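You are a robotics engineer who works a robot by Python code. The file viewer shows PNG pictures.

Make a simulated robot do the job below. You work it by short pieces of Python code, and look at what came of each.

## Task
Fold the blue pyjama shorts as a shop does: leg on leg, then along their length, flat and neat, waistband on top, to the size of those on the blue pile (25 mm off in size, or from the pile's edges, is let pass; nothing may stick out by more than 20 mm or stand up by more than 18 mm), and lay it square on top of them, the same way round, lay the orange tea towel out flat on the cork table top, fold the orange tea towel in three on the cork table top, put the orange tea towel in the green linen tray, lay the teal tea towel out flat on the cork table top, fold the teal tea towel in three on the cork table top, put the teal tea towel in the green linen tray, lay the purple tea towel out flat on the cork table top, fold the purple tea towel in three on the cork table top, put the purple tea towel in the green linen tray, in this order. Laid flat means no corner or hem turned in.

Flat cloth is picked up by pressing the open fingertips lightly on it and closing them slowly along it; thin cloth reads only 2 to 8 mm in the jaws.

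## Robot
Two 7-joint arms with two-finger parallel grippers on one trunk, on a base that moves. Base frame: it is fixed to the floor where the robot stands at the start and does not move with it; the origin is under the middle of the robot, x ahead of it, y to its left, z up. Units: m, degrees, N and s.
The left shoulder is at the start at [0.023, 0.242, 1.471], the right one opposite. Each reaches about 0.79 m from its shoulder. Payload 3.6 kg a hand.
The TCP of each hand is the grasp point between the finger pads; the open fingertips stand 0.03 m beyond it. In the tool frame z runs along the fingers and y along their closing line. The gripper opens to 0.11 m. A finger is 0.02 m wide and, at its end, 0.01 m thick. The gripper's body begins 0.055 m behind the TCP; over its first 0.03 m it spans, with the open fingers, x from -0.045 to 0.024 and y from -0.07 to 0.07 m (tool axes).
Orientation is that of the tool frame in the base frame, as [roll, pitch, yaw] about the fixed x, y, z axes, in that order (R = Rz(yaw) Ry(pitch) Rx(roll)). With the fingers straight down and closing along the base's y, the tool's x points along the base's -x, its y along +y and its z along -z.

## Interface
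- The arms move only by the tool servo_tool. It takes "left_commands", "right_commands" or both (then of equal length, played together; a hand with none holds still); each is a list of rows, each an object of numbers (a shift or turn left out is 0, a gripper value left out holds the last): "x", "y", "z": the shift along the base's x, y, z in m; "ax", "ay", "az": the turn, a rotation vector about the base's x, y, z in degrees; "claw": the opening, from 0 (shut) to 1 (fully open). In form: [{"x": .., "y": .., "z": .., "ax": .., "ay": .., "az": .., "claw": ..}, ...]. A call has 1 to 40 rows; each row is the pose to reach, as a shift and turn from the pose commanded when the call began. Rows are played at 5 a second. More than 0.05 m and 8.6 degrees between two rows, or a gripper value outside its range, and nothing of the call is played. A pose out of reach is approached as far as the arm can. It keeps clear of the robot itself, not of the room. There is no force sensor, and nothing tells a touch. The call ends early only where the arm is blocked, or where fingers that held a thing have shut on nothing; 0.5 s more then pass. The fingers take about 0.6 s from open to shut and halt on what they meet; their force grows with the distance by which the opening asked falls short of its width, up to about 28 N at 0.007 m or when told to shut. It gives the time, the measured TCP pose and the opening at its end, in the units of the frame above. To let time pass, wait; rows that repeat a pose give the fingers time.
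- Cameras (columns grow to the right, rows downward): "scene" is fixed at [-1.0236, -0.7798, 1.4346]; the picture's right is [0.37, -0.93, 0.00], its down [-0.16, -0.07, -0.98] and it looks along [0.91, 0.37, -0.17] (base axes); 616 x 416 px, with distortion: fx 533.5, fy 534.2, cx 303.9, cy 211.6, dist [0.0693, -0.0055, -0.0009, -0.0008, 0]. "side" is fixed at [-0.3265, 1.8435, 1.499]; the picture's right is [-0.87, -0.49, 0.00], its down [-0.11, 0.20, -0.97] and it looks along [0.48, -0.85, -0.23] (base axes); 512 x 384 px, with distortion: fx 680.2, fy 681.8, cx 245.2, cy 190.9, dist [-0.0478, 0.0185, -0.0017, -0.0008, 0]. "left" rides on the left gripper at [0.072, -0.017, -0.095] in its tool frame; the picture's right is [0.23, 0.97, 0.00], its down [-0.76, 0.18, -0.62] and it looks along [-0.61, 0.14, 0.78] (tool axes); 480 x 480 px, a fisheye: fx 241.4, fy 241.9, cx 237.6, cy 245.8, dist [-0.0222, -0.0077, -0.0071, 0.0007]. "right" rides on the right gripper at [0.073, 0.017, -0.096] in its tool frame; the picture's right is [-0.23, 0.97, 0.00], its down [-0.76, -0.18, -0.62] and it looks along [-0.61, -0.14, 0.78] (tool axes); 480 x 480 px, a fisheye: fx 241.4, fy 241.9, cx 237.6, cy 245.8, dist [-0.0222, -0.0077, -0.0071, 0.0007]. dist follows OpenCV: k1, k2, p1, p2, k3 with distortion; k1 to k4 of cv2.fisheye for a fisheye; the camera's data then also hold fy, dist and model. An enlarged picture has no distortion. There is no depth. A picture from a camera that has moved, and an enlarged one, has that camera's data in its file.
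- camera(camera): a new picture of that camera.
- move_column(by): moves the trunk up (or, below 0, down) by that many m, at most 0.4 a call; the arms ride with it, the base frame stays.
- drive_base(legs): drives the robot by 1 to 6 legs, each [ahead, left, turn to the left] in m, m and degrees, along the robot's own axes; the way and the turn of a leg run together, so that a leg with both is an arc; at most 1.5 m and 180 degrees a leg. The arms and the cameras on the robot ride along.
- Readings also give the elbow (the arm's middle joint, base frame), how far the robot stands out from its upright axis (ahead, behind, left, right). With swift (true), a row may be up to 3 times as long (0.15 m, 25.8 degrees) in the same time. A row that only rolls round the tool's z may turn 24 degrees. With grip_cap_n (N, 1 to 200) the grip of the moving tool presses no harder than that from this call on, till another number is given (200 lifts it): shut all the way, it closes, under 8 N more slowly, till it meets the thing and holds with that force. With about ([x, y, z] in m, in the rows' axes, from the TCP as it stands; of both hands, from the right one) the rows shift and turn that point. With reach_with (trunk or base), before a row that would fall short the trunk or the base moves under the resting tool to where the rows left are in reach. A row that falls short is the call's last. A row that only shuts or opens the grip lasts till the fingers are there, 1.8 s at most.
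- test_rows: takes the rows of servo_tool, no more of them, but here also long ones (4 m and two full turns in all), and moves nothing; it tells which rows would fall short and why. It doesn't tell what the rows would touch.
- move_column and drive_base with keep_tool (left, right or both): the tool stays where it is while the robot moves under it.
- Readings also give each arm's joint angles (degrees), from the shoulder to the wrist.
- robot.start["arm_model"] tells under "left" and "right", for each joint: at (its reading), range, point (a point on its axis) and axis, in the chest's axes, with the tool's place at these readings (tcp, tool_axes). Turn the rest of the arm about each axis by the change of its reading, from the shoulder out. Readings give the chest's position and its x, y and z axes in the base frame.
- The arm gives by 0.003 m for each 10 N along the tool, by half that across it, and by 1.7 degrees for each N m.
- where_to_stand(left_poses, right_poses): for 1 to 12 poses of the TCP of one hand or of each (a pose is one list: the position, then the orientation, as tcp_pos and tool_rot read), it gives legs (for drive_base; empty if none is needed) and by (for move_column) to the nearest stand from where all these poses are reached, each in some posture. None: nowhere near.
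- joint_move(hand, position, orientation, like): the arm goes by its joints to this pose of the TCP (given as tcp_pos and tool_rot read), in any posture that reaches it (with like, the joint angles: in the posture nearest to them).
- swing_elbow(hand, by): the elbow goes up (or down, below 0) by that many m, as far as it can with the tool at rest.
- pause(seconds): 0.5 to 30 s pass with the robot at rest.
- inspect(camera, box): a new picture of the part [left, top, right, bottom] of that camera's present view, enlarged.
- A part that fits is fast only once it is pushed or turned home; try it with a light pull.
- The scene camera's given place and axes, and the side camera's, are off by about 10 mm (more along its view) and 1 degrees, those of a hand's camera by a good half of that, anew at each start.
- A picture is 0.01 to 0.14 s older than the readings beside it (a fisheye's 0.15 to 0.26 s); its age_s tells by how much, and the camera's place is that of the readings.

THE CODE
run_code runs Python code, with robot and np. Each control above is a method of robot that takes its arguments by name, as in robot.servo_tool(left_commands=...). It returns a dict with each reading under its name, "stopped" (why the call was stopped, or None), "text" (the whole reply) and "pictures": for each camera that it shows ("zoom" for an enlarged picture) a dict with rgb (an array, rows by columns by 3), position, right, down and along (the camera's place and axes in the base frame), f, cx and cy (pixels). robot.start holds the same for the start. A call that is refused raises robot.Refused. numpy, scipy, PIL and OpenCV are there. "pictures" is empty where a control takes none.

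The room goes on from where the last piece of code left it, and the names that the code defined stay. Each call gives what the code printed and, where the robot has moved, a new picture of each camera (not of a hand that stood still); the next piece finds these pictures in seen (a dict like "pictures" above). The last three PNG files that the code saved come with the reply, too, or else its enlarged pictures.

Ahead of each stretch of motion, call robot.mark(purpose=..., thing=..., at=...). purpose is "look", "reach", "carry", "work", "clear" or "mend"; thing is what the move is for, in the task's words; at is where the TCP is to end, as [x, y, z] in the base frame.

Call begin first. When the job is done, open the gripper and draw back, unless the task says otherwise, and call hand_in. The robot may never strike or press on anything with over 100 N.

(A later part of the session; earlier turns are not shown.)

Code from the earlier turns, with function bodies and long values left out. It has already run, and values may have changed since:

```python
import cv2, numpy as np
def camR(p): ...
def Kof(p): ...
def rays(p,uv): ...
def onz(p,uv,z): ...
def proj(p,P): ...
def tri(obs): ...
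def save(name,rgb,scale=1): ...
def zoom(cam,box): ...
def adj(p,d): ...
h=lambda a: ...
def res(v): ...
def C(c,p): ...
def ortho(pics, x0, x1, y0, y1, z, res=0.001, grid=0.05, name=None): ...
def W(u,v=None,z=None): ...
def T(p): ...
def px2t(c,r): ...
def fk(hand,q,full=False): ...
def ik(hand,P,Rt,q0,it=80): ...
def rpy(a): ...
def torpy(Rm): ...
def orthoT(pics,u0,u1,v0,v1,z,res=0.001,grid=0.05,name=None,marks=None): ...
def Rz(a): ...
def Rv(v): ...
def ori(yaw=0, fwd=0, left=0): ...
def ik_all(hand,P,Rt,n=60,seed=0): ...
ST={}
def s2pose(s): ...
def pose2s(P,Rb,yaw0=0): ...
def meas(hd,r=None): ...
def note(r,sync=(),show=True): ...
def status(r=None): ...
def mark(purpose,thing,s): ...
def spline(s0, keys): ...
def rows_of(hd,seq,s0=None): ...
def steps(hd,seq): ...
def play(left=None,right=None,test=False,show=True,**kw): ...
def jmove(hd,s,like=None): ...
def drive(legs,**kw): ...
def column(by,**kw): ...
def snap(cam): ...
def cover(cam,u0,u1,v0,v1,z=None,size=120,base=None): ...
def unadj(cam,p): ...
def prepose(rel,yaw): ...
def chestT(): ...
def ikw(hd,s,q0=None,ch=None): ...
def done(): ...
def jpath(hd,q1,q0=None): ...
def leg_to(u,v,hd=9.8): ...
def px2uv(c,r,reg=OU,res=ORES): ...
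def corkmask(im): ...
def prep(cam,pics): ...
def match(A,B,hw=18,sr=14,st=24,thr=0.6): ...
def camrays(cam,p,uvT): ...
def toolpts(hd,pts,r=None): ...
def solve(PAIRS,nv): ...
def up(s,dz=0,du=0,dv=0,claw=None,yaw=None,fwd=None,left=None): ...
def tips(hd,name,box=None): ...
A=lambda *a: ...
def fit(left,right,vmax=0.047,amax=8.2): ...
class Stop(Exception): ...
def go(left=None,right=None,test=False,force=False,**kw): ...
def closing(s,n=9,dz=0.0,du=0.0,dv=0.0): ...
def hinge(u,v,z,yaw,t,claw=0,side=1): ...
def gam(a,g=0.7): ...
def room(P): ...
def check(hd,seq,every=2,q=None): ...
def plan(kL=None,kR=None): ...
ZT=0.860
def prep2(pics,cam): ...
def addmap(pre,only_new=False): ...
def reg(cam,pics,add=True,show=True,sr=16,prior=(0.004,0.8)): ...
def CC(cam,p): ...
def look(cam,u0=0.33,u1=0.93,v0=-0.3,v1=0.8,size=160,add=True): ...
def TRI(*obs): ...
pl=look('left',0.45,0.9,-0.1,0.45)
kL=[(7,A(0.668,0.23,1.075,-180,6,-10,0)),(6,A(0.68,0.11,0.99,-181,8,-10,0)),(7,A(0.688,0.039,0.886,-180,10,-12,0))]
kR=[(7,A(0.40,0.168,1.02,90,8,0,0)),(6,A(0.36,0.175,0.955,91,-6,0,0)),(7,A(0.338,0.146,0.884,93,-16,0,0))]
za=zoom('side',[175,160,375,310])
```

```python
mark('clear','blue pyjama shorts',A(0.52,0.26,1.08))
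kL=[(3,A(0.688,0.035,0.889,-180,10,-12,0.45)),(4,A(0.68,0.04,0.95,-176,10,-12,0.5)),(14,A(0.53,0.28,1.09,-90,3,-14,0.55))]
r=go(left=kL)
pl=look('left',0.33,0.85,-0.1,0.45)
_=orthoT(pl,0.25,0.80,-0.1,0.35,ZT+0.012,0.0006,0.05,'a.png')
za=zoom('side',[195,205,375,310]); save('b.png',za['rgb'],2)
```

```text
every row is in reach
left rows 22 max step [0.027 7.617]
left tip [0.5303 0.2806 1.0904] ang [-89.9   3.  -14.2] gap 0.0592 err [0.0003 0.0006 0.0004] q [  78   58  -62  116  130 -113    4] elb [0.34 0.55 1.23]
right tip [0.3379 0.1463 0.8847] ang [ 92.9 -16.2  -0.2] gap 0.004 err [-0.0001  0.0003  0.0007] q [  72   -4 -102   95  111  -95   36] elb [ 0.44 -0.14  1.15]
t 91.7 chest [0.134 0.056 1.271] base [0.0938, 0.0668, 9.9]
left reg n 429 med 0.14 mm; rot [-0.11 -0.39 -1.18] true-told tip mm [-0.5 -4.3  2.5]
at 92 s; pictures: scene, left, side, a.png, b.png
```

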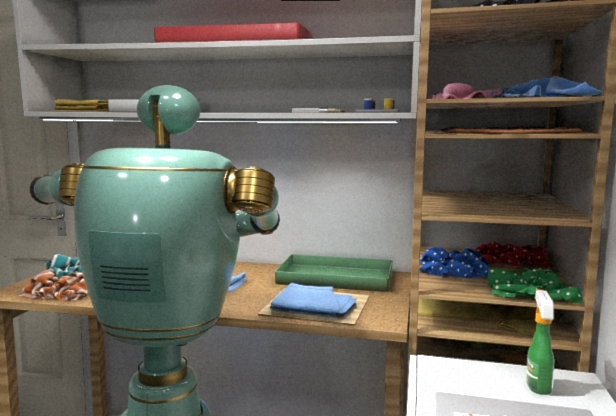

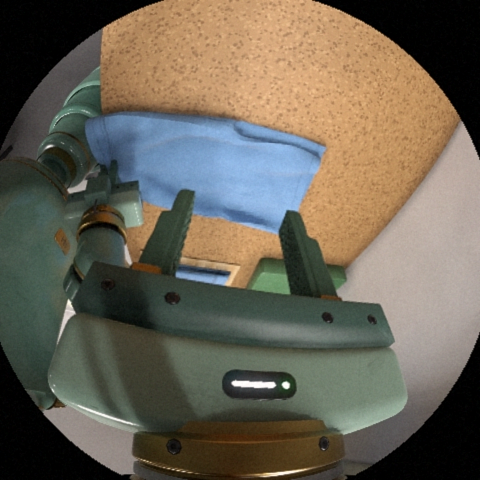

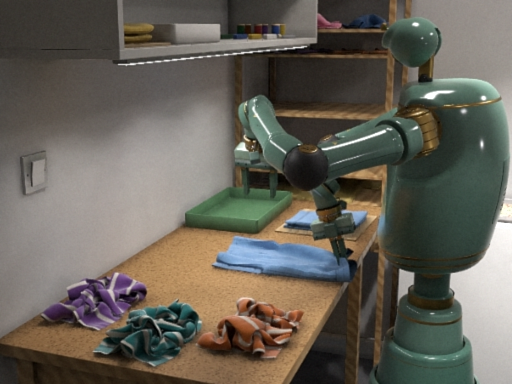

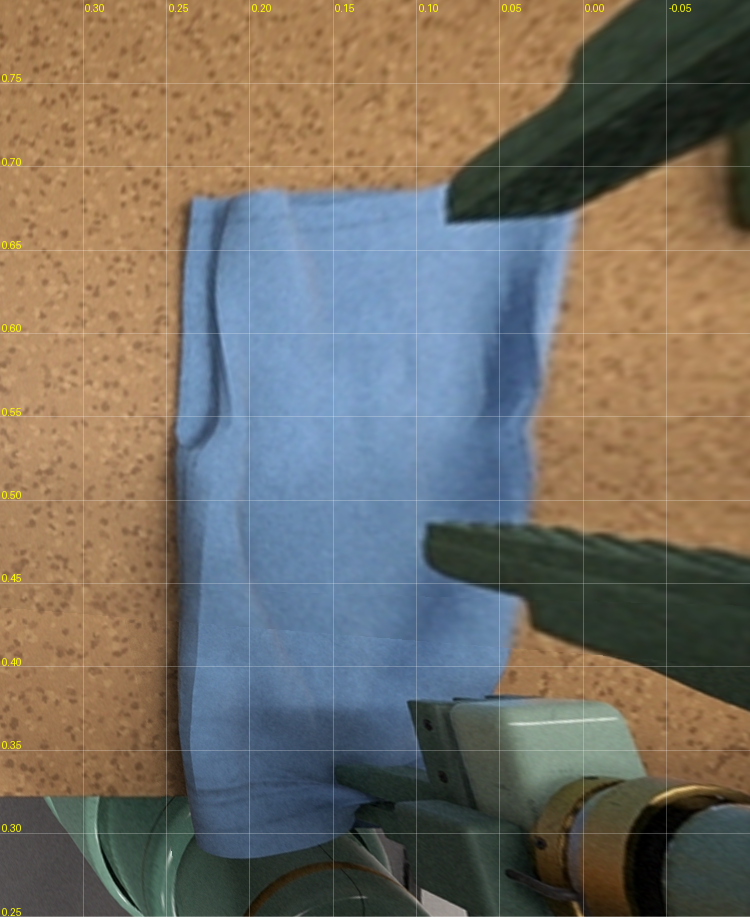

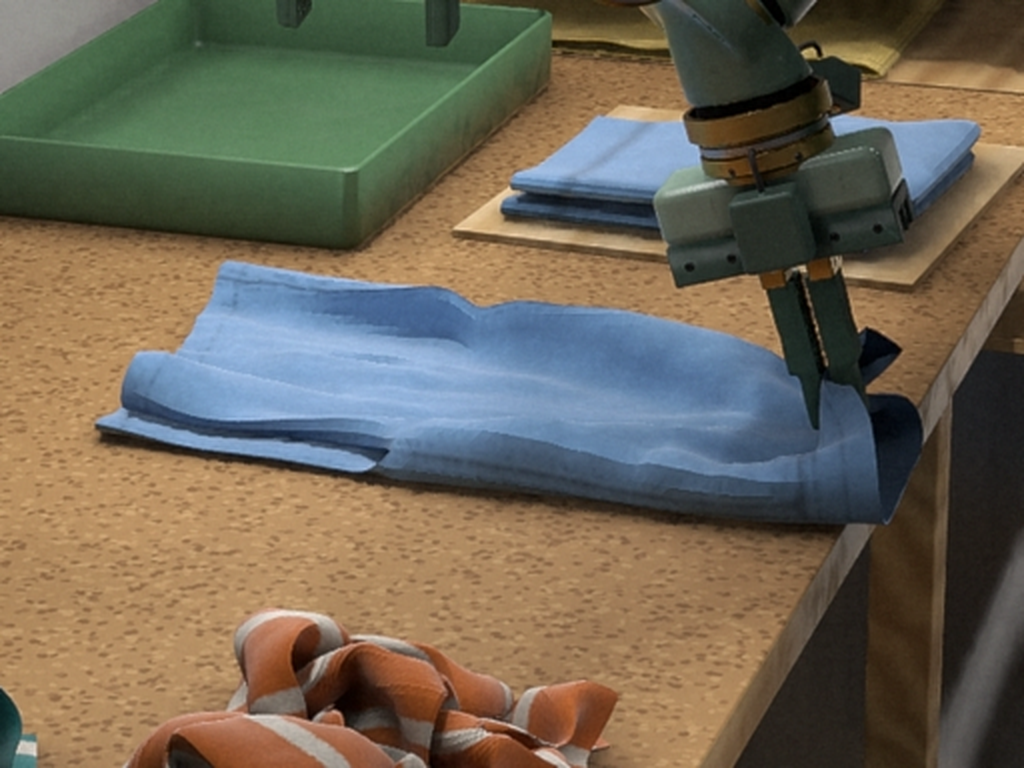

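```python
mark('clear','blue pyjama shorts',A(0.42,0.06,1.03))
kR=[(3,A(0.338,0.130,0.880,94,-16,0,0)),(3,A(0.338,0.130,0.882,94,-16,0,0.45)),(4,A(0.352,0.128,0.94,93,-14,0,0.5)),(7,A(0.43,0.07,1.04,90,-4,0,0.55))]
r=go(right=kR)
pl=look('left',0.33,0.85,-0.1,0.45); pr=look('right',0.33,0.85,-0.15,0.4)
a=orthoT(pl,0.25,0.80,-0.1,0.35,ZT+0.012,0.0006,0.05,'a.png')
b=orthoT(pr,0.25,0.80,-0.1,0.35,ZT+0.012,0.0006,0.05,'c.png')
za=zoom('side',[195,205,375,310]); save('b.png',za['rgb'],2)
```

```text
every row is in reach
right rows 17 max step [0.024 1.88 ]
left tip [0.5304 0.2804 1.0901] ang [-90.    2.8 -14.1] gap 0.0592 err [0.0004 0.0004 0.0001] q [  78   58  -62  116  130 -113    3] elb [0.34 0.55 1.23]
right tip [0.4297 0.0701 1.0405] ang [89.9 -4.2  0. ] gap 0.061 err [-0.0003  0.0001  0.0005] q [  96   11  -93  111  127 -104   42] elb [ 0.47 -0.22  1.28]
t 96.0 chest [0.134 0.055 1.272] base [0.0938, 0.0668, 9.9]
left reg n 439 med 0.13 mm; rot [-0.3   0.07 -0.07] true-told tip mm [-2.6 -1.3  2.5]
right reg n 257 med 0.14 mm; rot [0.13 0.24 0.26] true-told tip mm [-4.3  0.3 -1.5]
at 96 s; pictures: scene, right, side, a.png, c.png, b.png
```

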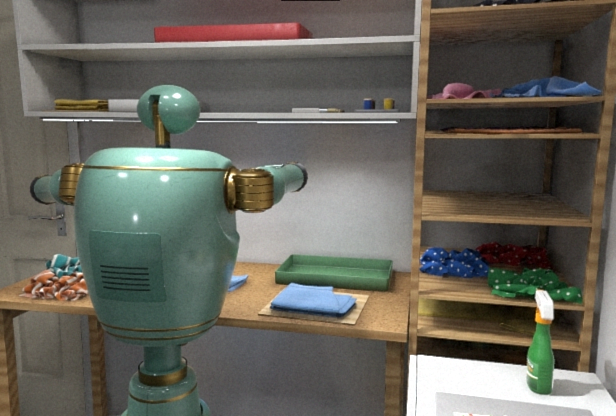

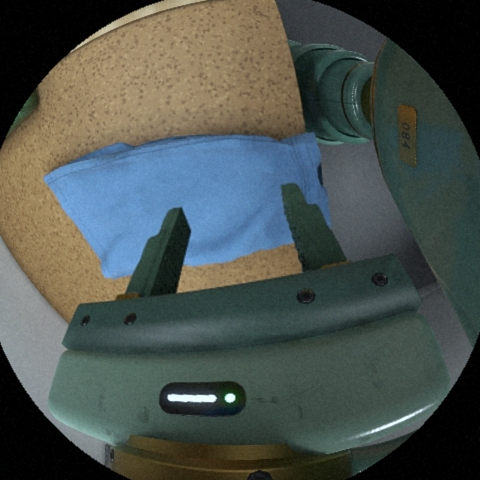

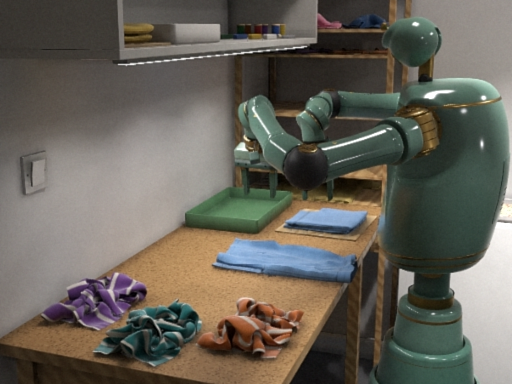

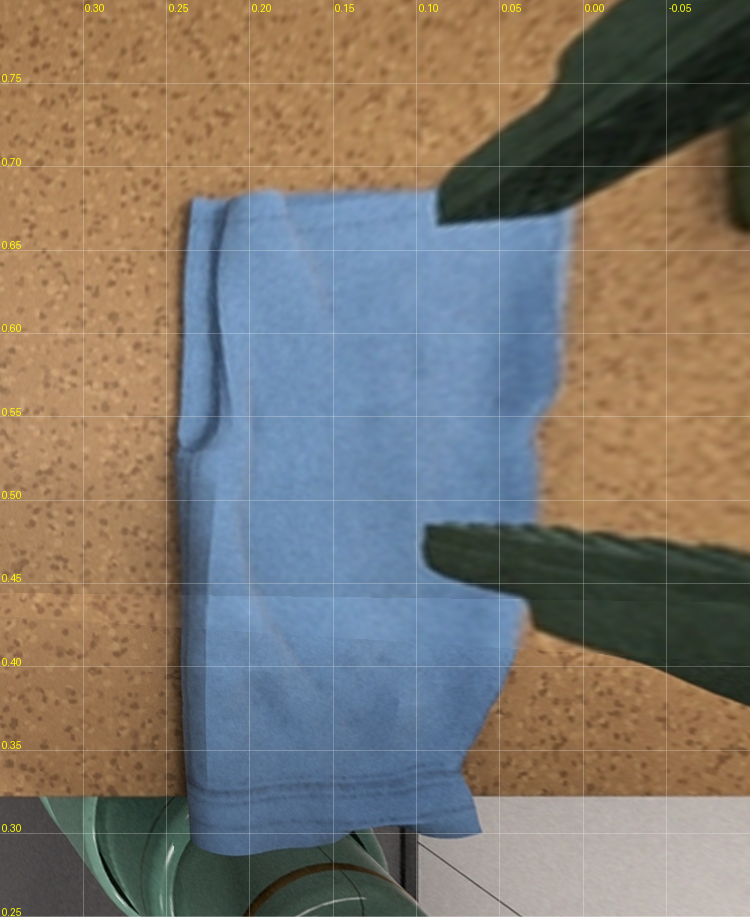

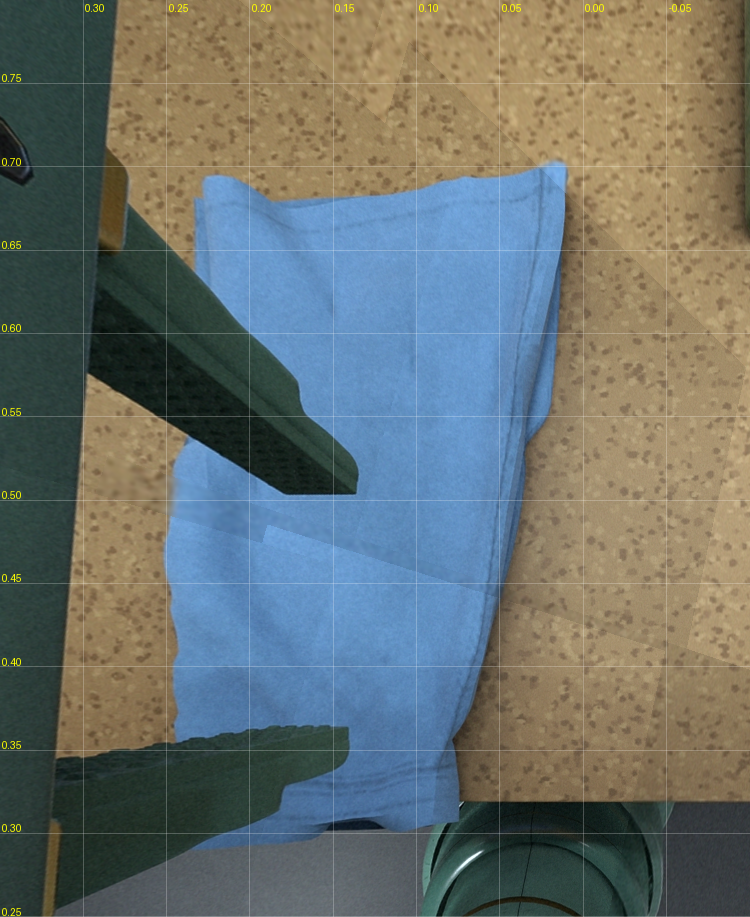

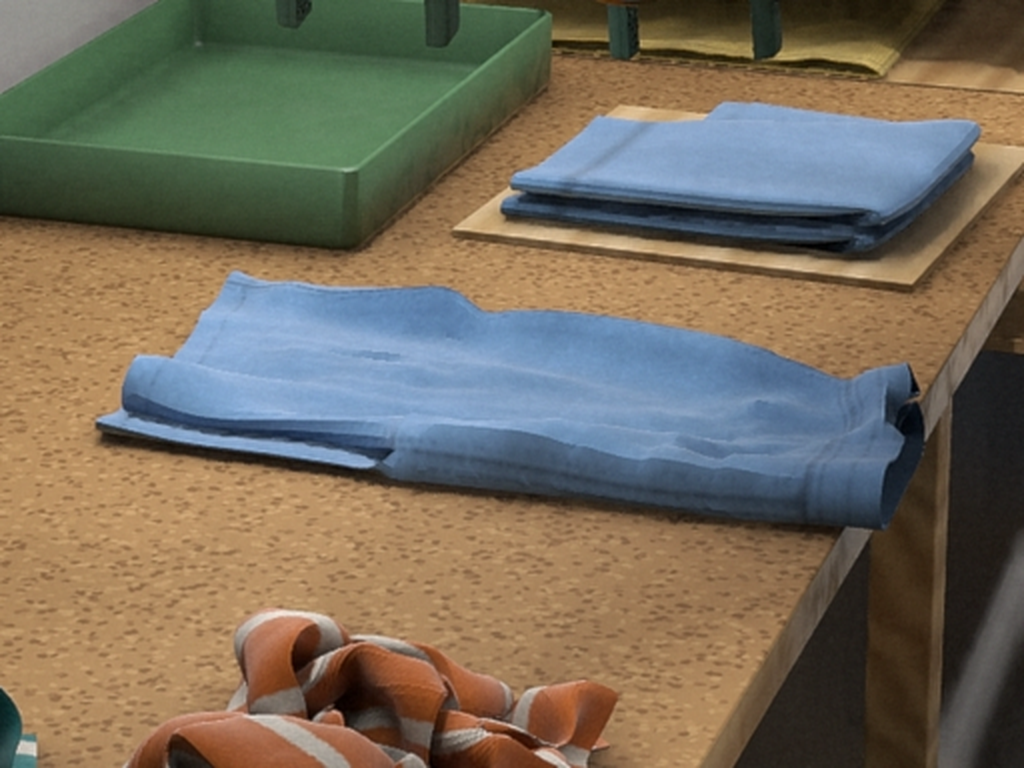

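```python
sL=A(0.640,0.200,0.862,-90,0,0,0.5); sR=A(0.655,0.052,0.8665,90,0,0,0.5)
mark('work','blue pyjama shorts',sL)
kL=[(8,up(sL,0.05,-0.005,0.005)),(4,sL),(5,up(sL,0,0,0.024)),(4,up(sL,0.05,-0.01,0.03)),(5,A(0.53,0.235,0.97,-90,0,0,0.5))]
kR=[(8,up(sR,0.05,-0.005,-0.005)),(4,sR),(5,up(sR,0,0,-0.024)),(4,up(sR,0.05,-0.01,-0.03)),(5,A(0.53,0.04,0.97,90,0,0,0.5))]
r=plan(kL,kR)
r=go(kL,kR)
pl=look('left',0.33,0.85,-0.1,0.45); pr=look('right',0.33,0.85,-0.15,0.4)
a=orthoT(pl,0.25,0.80,-0.1,0.35,ZT+0.012,0.0006,0.05,'a.png')
b=orthoT(pr,0.25,0.80,-0.1,0.35,ZT+0.012,0.0006,0.05,'c.png')
za=zoom('side',[195,205,375,310]); save('b.png',za['rgb'],2)
```

```text
left ik err 0.0001 {}
right ik err 0.0002 {}
left rows 26 max step [0.033 2.372]
right rows 26 max step [0.04  0.663]
every row is in reach
every row is in reach
left rows 26 max step [0.033 2.372]
right rows 26 max step [0.04  0.663]
left tip [0.53   0.2355 0.9702] ang [-89.7   0.2  -0.1] gap 0.0532 err [0.     0.0005 0.0002] q [  72   42  -76  111  112 -115   14] elb [0.38 0.49 1.18]
right tip [0.5297 0.0402 0.9695] ang [90.   0.1 -0.1] gap 0.055 err [-0.0003  0.0002 -0.0005] q [  85   15  -93   96  112 -104   24] elb [ 0.46 -0.24  1.22]
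t 101.6 chest [0.134 0.055 1.271] base [0.0938, 0.0668, 9.9]
left reg n 323 med 0.12 mm; rot [-0.46  0.07  0.05] true-told tip mm [-0.8 -1.8  2.7]
right reg n 210 med 0.12 mm; rot [0.32 0.03 0.35] true-told tip mm [-2.7  0.7 -1.1]
at 102 s; pictures: scene, right, left, side, a.png, c.png, b.png
```

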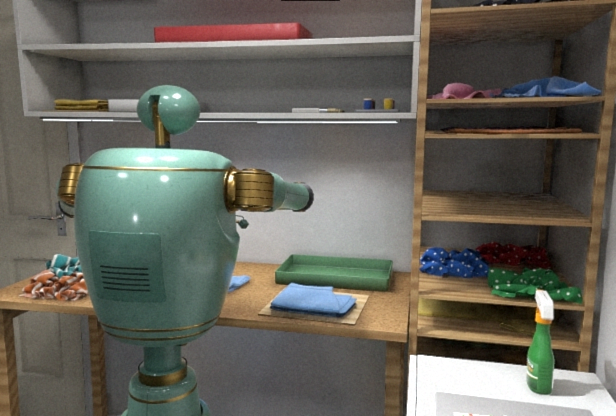

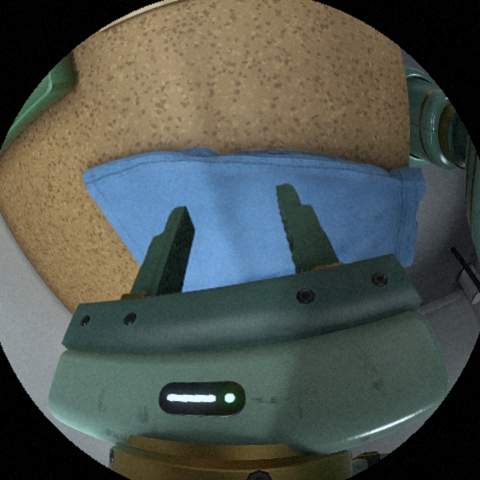

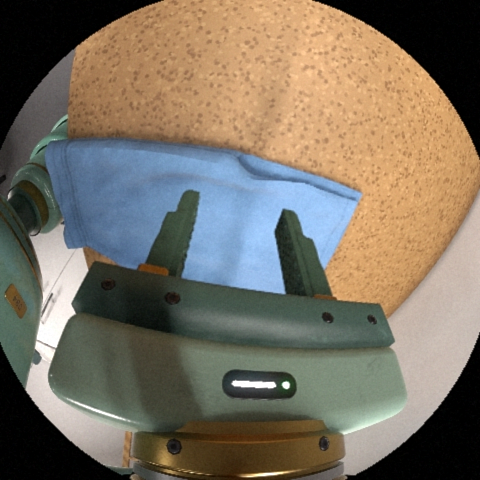

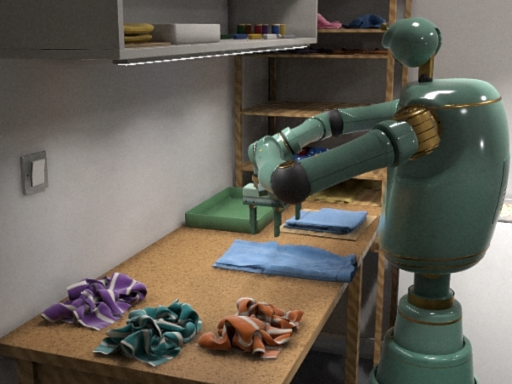

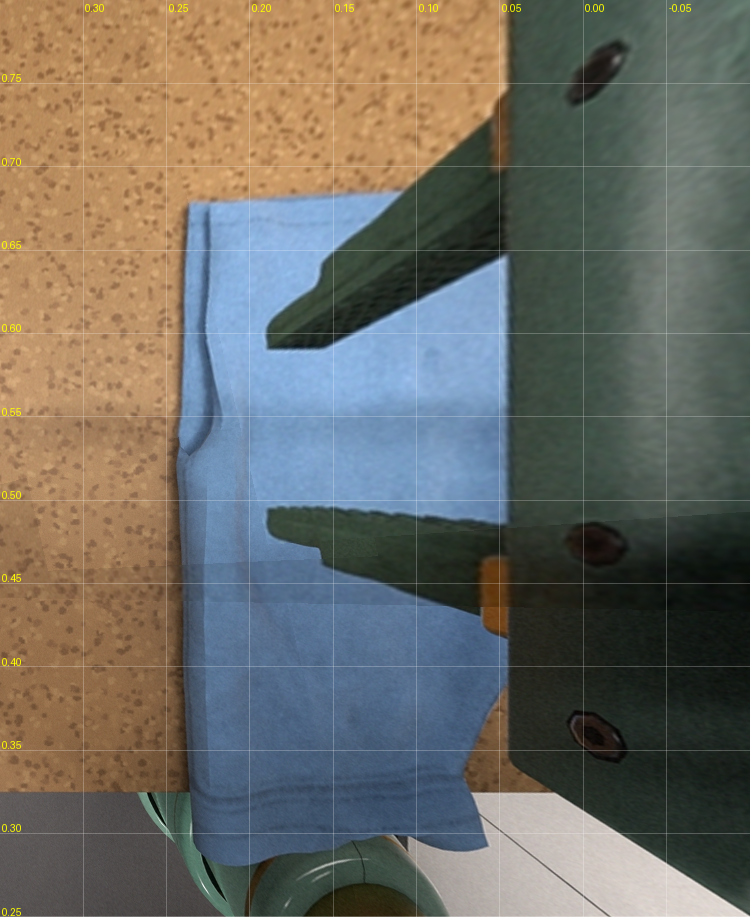

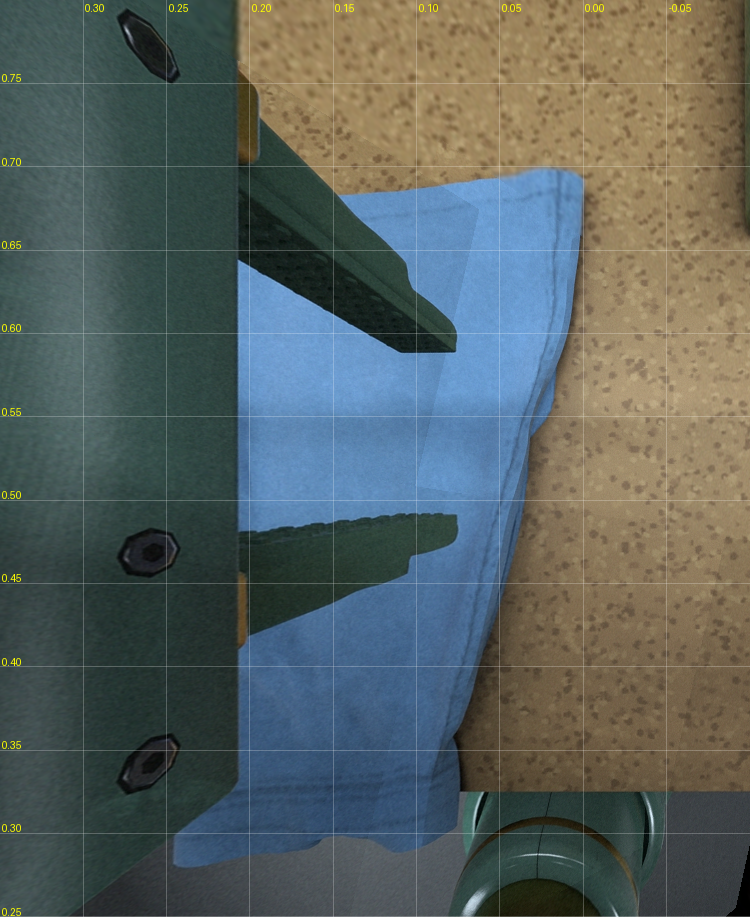

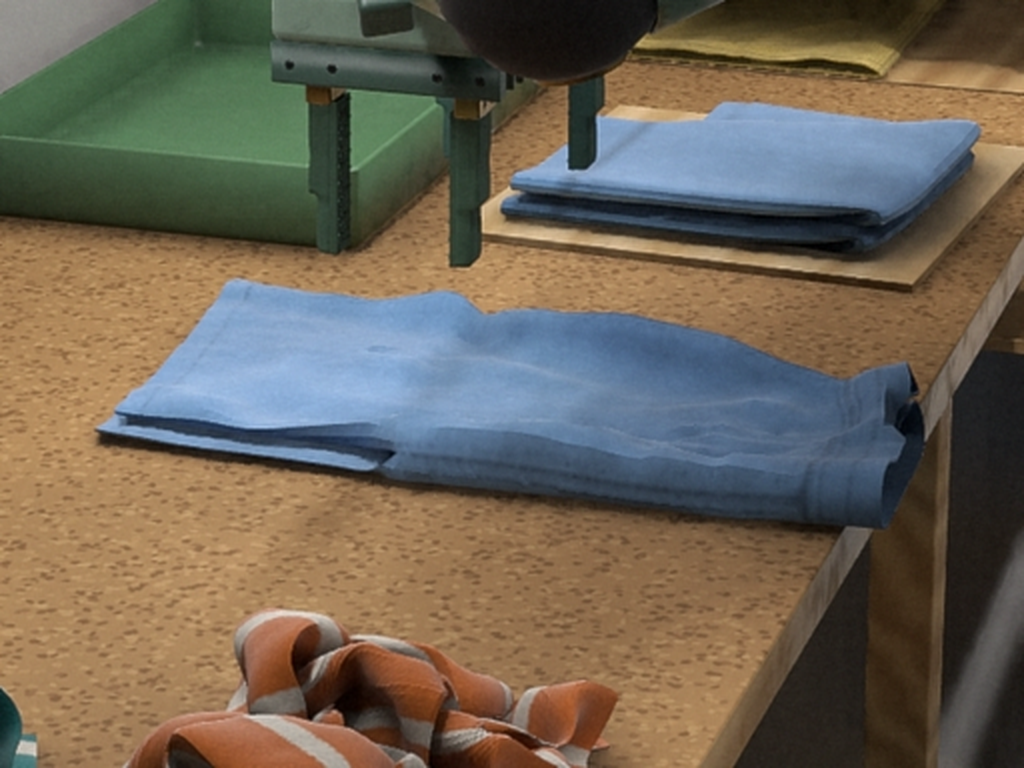

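```python
sL=A(0.478,0.207,0.863,-90,0,-5,0.75); sR=A(0.488,0.082,0.8675,90,0,5,0.75)
mark('work','blue pyjama shorts',sL)
kL=[(4,up(sL,0.04,0.005,0.003)),(4,sL),(5,up(sL,0,0,0.026)),(4,up(sL,0.05,0,0.03)),(4,A(0.46,0.245,0.96,-90,5,-8,0.6))]
kR=[(4,up(sR,0.04,0.005,-0.003)),(4,sR),(5,up(sR,0,0,-0.026)),(4,up(sR,0.05,0,-0.03)),(4,A(0.46,0.05,0.96,90,5,8,0.6))]
r=go(kL,kR)
pl=look('left',0.33,0.85,-0.1,0.45); pr=look('right',0.33,0.85,-0.15,0.4)
a=orthoT(pl,0.25,0.80,-0.1,0.35,ZT+0.012,0.0006,0.05,'a.png')
b=orthoT(pr,0.25,0.80,-0.1,0.35,ZT+0.012,0.0006,0.05,'c.png')
za=zoom('side',[195,205,375,310]); save('b.png',za['rgb'],2)
```

```text
every row is in reach
left rows 21 max step [0.025 1.963]
right rows 21 max step [0.024 1.963]
left tip [0.4602 0.2462 0.96  ] ang [-90.1   5.   -8. ] gap 0.066 err [0.0002 0.0012 0.    ] q [  60   56  -71  131   99 -103   13] elb [0.32 0.54 1.17]
right tip [0.4592 0.0505 0.9602] ang [90.2  4.7  7.9] gap 0.066 err [-0.0008  0.0005  0.0002] q [ 81  21 -94 117  98 -96  37] elb [ 0.45 -0.27  1.2 ]
t 106.1 chest [0.134 0.055 1.271] base [0.0938, 0.0668, 9.9]
left reg n 313 med 0.13 mm; rot [-0.24  0.44 -0.04] true-told tip mm [-1.4 -3.   1.3]
right reg n 241 med 0.14 mm; rot [0.31 0.44 0.35] true-told tip mm [-2.5 -0.7 -2.5]
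at 106 s; pictures: scene, right, left, side, a.png, c.png, b.png
```

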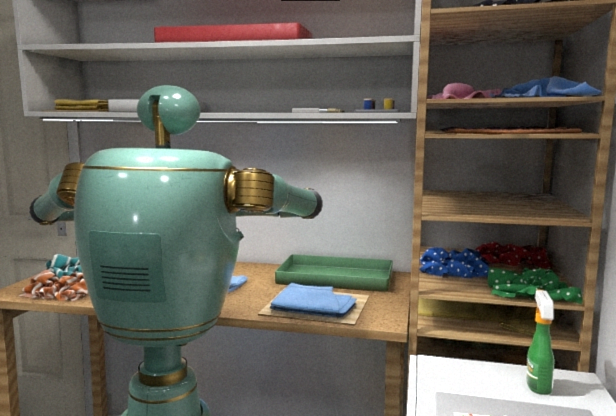

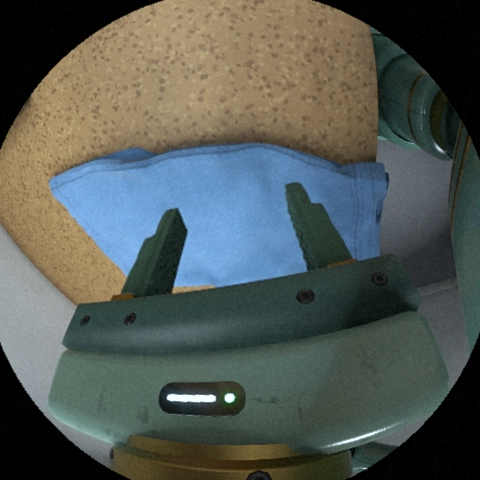

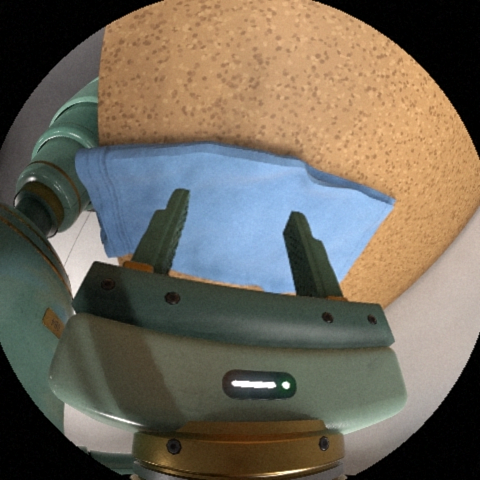

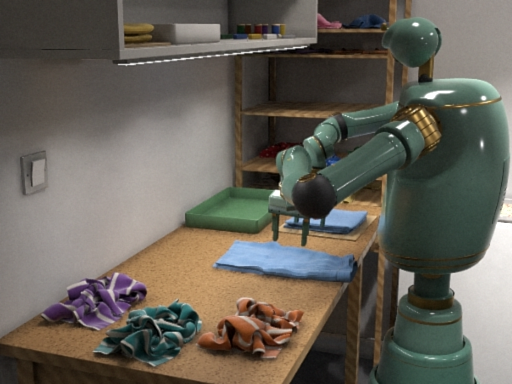

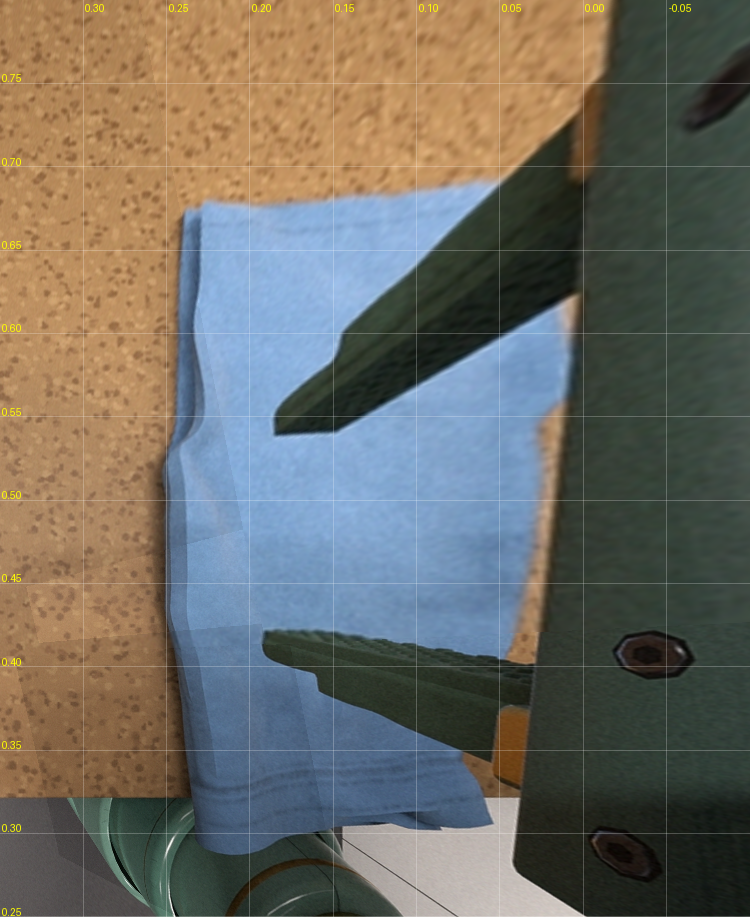

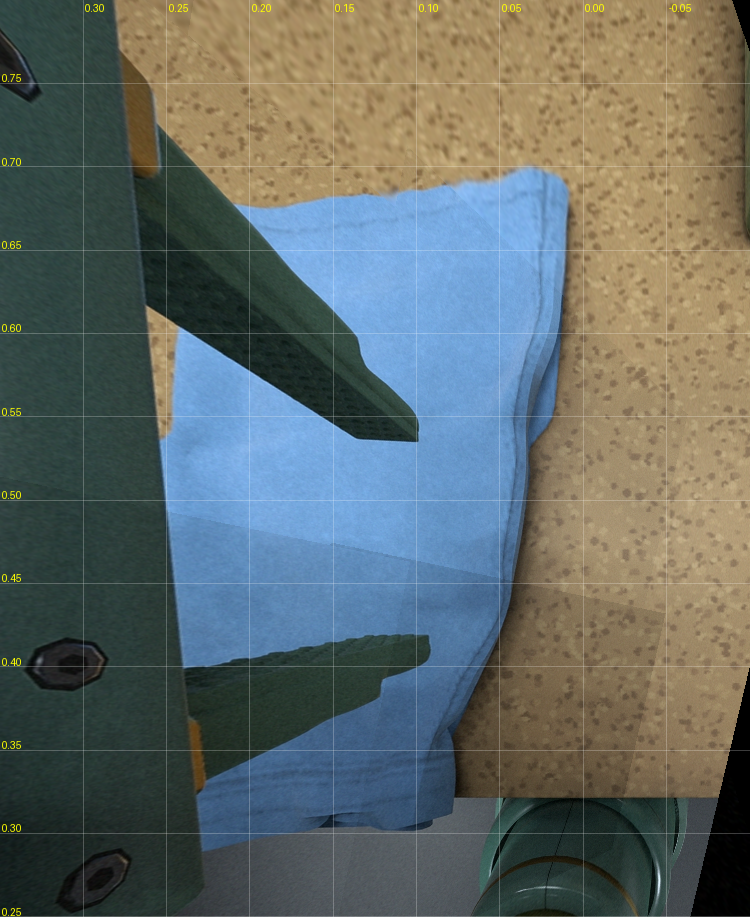

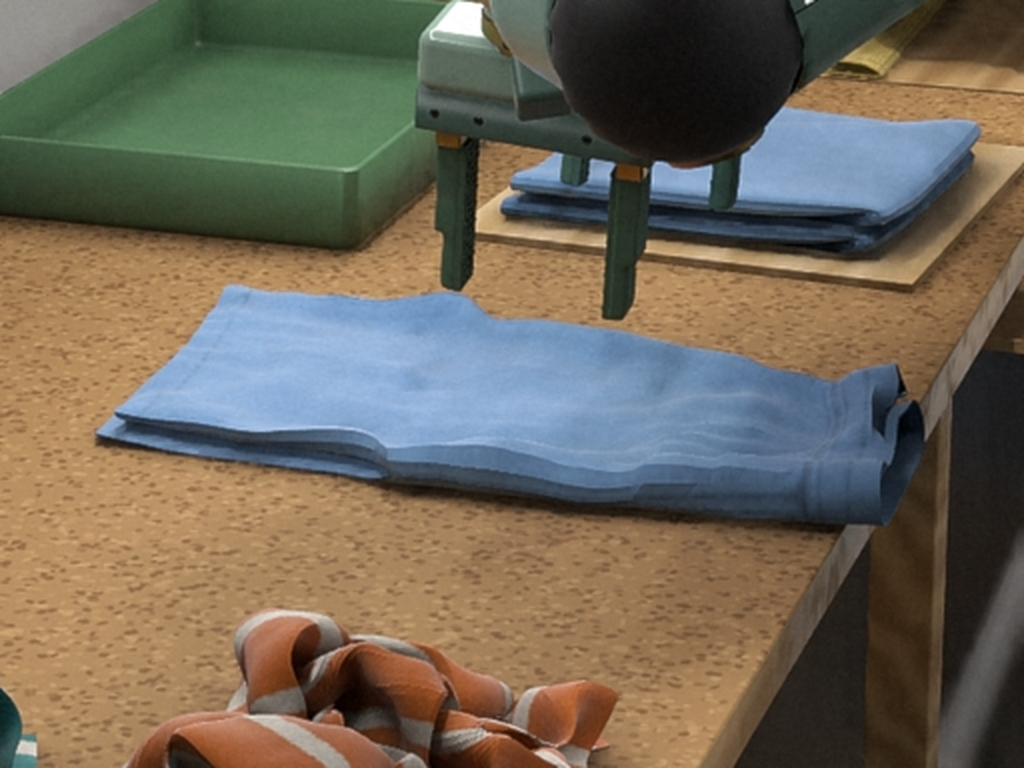

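```python
mark('reach','blue pyjama shorts',A(0.30,0.22,0.92))
r=drive([leg_to(-0.005,0.13)])
kL=[(7,A(0.297,0.228,0.925,-90,20,-4,0.55))]; kR=[(7,A(0.297,0.088,0.93,90,20,4,0.55))]
r=plan(kL,kR)
r=go(kL,kR)
pl=look('left',0.33,0.75,-0.1,0.45); pr=look('right',0.33,0.75,-0.15,0.4)
zl=zoom('left',[130,110,330,310]); zr=zoom('right',[130,110,330,310]); save('a.png',gam(zl['rgb']),2); save('b.png',gam(zr['rgb']),2)
```

```text
left tip [0.3516 0.3242 0.9601] ang [-90.1   4.8  -8. ] gap 0.066 err [0. 0. 0.] q [  60   56  -71  131  100 -103   13] elb [0.21 0.62 1.17]
right tip [0.351  0.1291 0.96  ] ang [90.2  4.6  7.9] gap 0.066 err [0. 0. 0.] q [ 81  20 -94 116  98 -96  36] elb [ 0.34 -0.19  1.2 ]
t 108.2 chest [0.025 0.134 1.271] base [-0.0268, 0.1324, 9.4]
left ik err 0.0002 {}
right ik err 0.0001 {}
left rows 7 max step [0.023 2.909]
right rows 7 max step [0.015 2.924]
every row is in reach
every row is in reach
left rows 7 max step [0.023 2.909]
right rows 7 max step [0.015 2.924]
left tip [0.2969 0.2287 0.925 ] ang [-89.9  20.1  -4. ] gap 0.06 err [-0.0001  0.0007 -0.    ] q [  55   34  -89  140   75 -124   51] elb [0.26 0.53 1.1 ]
right tip [0.2968 0.0879 0.9301] ang [90.  19.9  4. ] gap 0.06 err [-0.0002 -0.0001  0.0001] q [  96   13 -123  135   75  -91   69] elb [ 0.35 -0.15  1.26]
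t 110.5 chest [0.025 0.135 1.272] base [-0.0268, 0.1324, 9.4]
left reg n 358 med 0.12 mm; rot [-0.33  0.27  0.03] true-told tip mm [-3.6 -2.1  4. ]
right reg n 257 med 0.15 mm; rot [0.18 0.26 0.27] true-told tip mm [-5.  -1.6 -0. ]
at 110 s; pictures: scene, right, left, side, a.png, b.png
```

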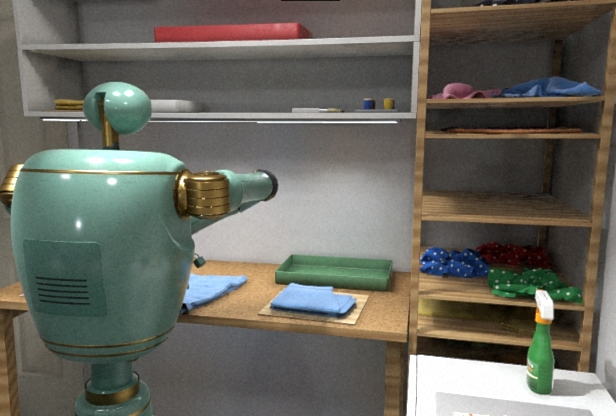

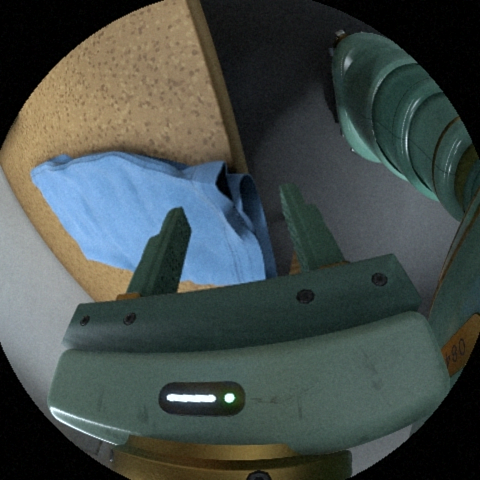

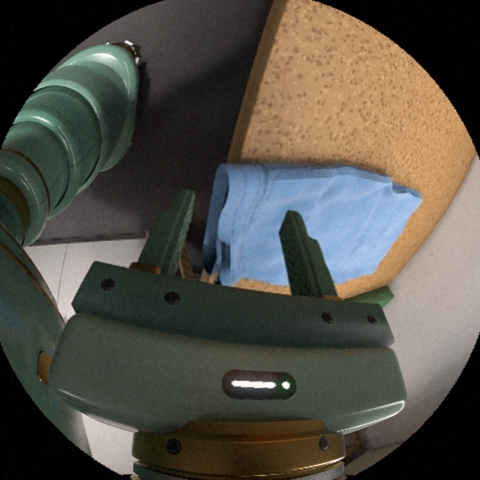

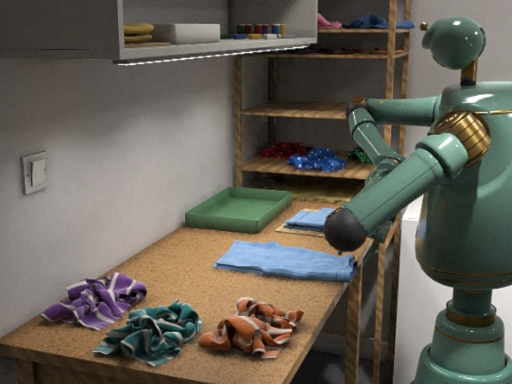

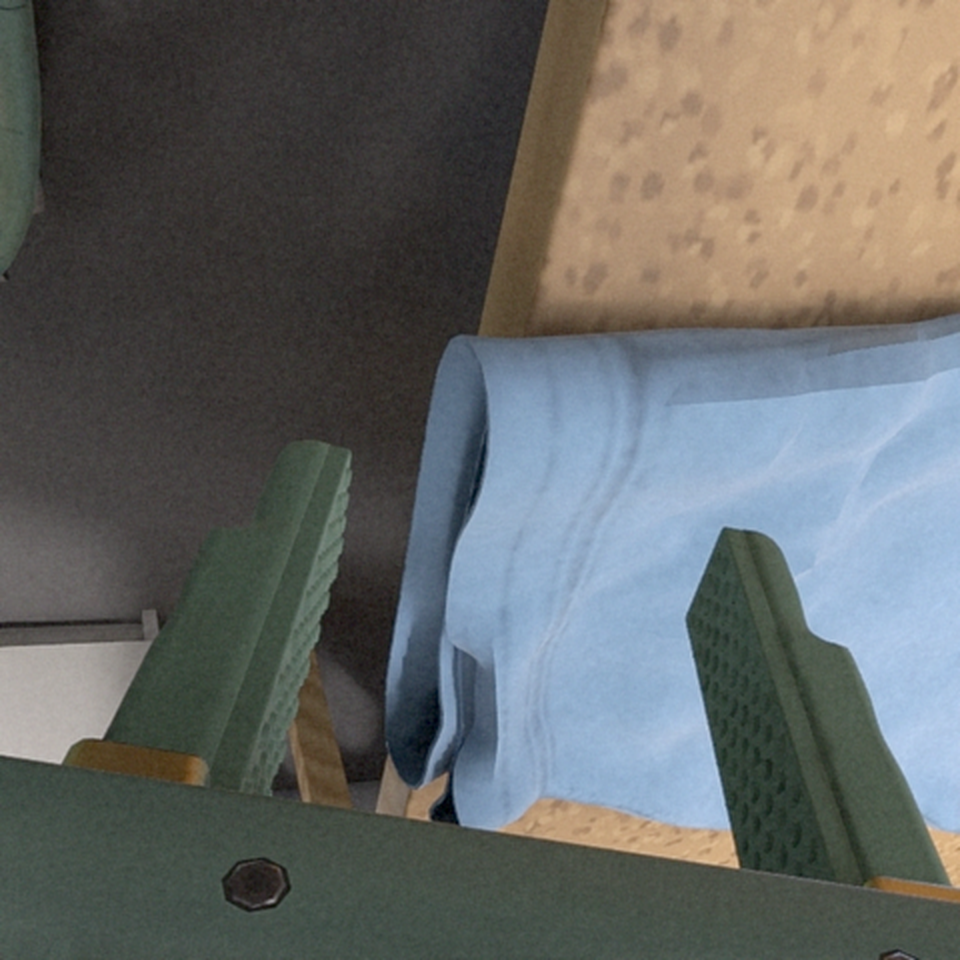

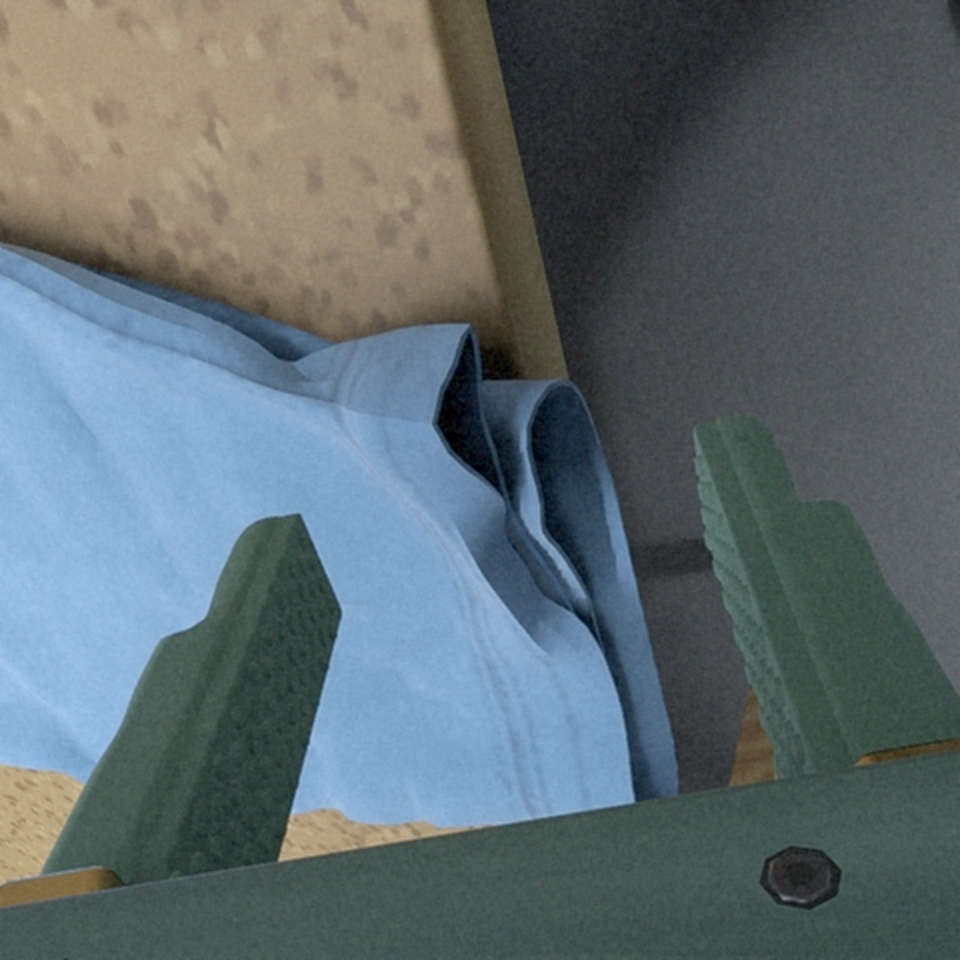

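```python
print('lower outer apex',TRI(('left',zl,(415,788)),('right',zr,(562,380))))
print('upper outer apex',TRI(('left',zl,(434,818)),('right',zr,(470,325))))
print('crease',TRI(('left',zl,(494,665)),('right',zr,(545,653))))
def ONZ(c,p,uvs,z): return np.round(T(onz(CC(c,p),[h(u) for u in uvs],z)),4)
print('centre fold',ONZ('left',zl,[(462,336),(600,335)],0.875), ONZ('left',zl,[(420,460),(395,620)],0.862))
print('table edge',ONZ('left',zl,[(608,10),(545,280)],0.86),ONZ('right',zr,[(432,20),(500,300)],0.86))
print('bottom edge R',ONZ('right',zr,[(600,440),(640,600)],0.862))
```

```text
lower outer apex (array([0.3044, 0.0915, 0.8749]), array([0.0047, 0.0047]))
upper outer apex (array([0.316 , 0.0766, 0.8774]), array([0.0013, 0.0013]))
crease (array([0.3154, 0.1546, 0.8873]), array([0.0011, 0.0011]))
centre fold [[0.2953 0.2347 0.875 ]
 [0.3249 0.2374 0.875 ]] [[0.2962 0.1976 0.862 ]
 [0.2977 0.1475 0.862 ]]
table edge [[0.3156 0.2896 0.86  ]
 [0.3167 0.2413 0.86  ]] [[0.3143 0.0292 0.86  ]
 [0.315  0.079  0.86  ]]
bottom edge R [[0.2989 0.1119 0.862 ]
 [0.297  0.1583 0.862 ]]
at 110 s; pictures: none, as the robot has not moved
```

```python
def padstate(F,g,yaw,fwd,left,sgn):
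    # state whose pad on tool side sgn*y has its tip edge at F (told), with opening g
    Rt=ori(yaw,fwd,left); c=np.array(F,float)-sgn*Rt[:,1]*g/2; return np.r_[c,yaw,fwd,left,g/0.11]
def padclose(F0,F1,g0,gend,yaw,fwd,left,sgn,n=9):
    out=[]
    for i in range(1,n+1):
        f=i/n; F=np.array(F0)+(np.array(F1)-np.array(F0))*min(1,f/0.8); out.append(padstate(F,g0+(0.012-g0)*f,yaw,fwd,left,sgn))
    s=padstate(F1,gend,yaw,fwd,left,sgn); s[6]=0; out.append(s); return np.array(out)
print(ori(-90,20,-4)[:,1],ori(90,20,4)[:,1])
FL0=[0.342,0.224,0.8628]; FL1=[0.325,0.224,0.8635]; FR0=[0.351,0.105,0.8668]; FR1=[0.327,0.105,0.8675]
aL=padstate(FL0,0.06,-90,20,-4,1); aR=padstate(FR0,0.06,90,20,4,-1); print(aL,aR)
mark('work','blue pyjama shorts',aL)
sl=np.vstack([spline(ST['left'],[(4,up(aL,0.028,-0.004)),(3,aL)]),padclose(FL0,FL1,0.06,0.006,-90,20,-4,1)])
sr=np.vstack([spline(ST['right'],[(4,up(aR,0.028,-0.004)),(3,aR)]),padclose(FR0,FR1,0.06,0.006,90,20,4,-1)])
t=play(sl,sr,test=True)
if 'every row' in t['text']:
    r=play(sl,sr)
    zl=zoom('left',[160,120,330,290]); zr=zoom('right',[140,120,310,290]); save('a.png',gam(zl['rgb']),2); save('b.png',gam(zr['rgb']),2)
```

```text
[0.9397 0.0121 0.3417] [-0.9397  0.0121 -0.3417]
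[  0.3138   0.2236   0.8525 -90.      20.      -4.       0.5455] [ 0.3228  0.1054  0.8565 90.     20.      4.      0.5455]
left rows 17 max step [0.013 0.   ]
right rows 17 max step [0.015 0.   ]
every row is in reach
left rows 17 max step [0.013 0.   ]
right rows 17 max step [0.015 0.   ]
left tip [0.3202 0.224  0.8655] ang [-90.3  20.   -4.4] gap 0.0048 err [-0.002  0.     0.003] q [  50   35  -90  129   60 -108   37] elb [0.24 0.53 1.08]
right tip [0.3225 0.1053 0.8679] ang [90.1 20.3  3.9] gap 0.0086 err [-0.0017  0.0003  0.0015] q [  87   11 -125  122   66  -86   62] elb [ 0.35 -0.14  1.21]
t 114.5 chest [0.024 0.134 1.271] base [-0.0269, 0.1324, 9.4]
at 114 s; pictures: scene, right, left, side, a.png, b.png
```

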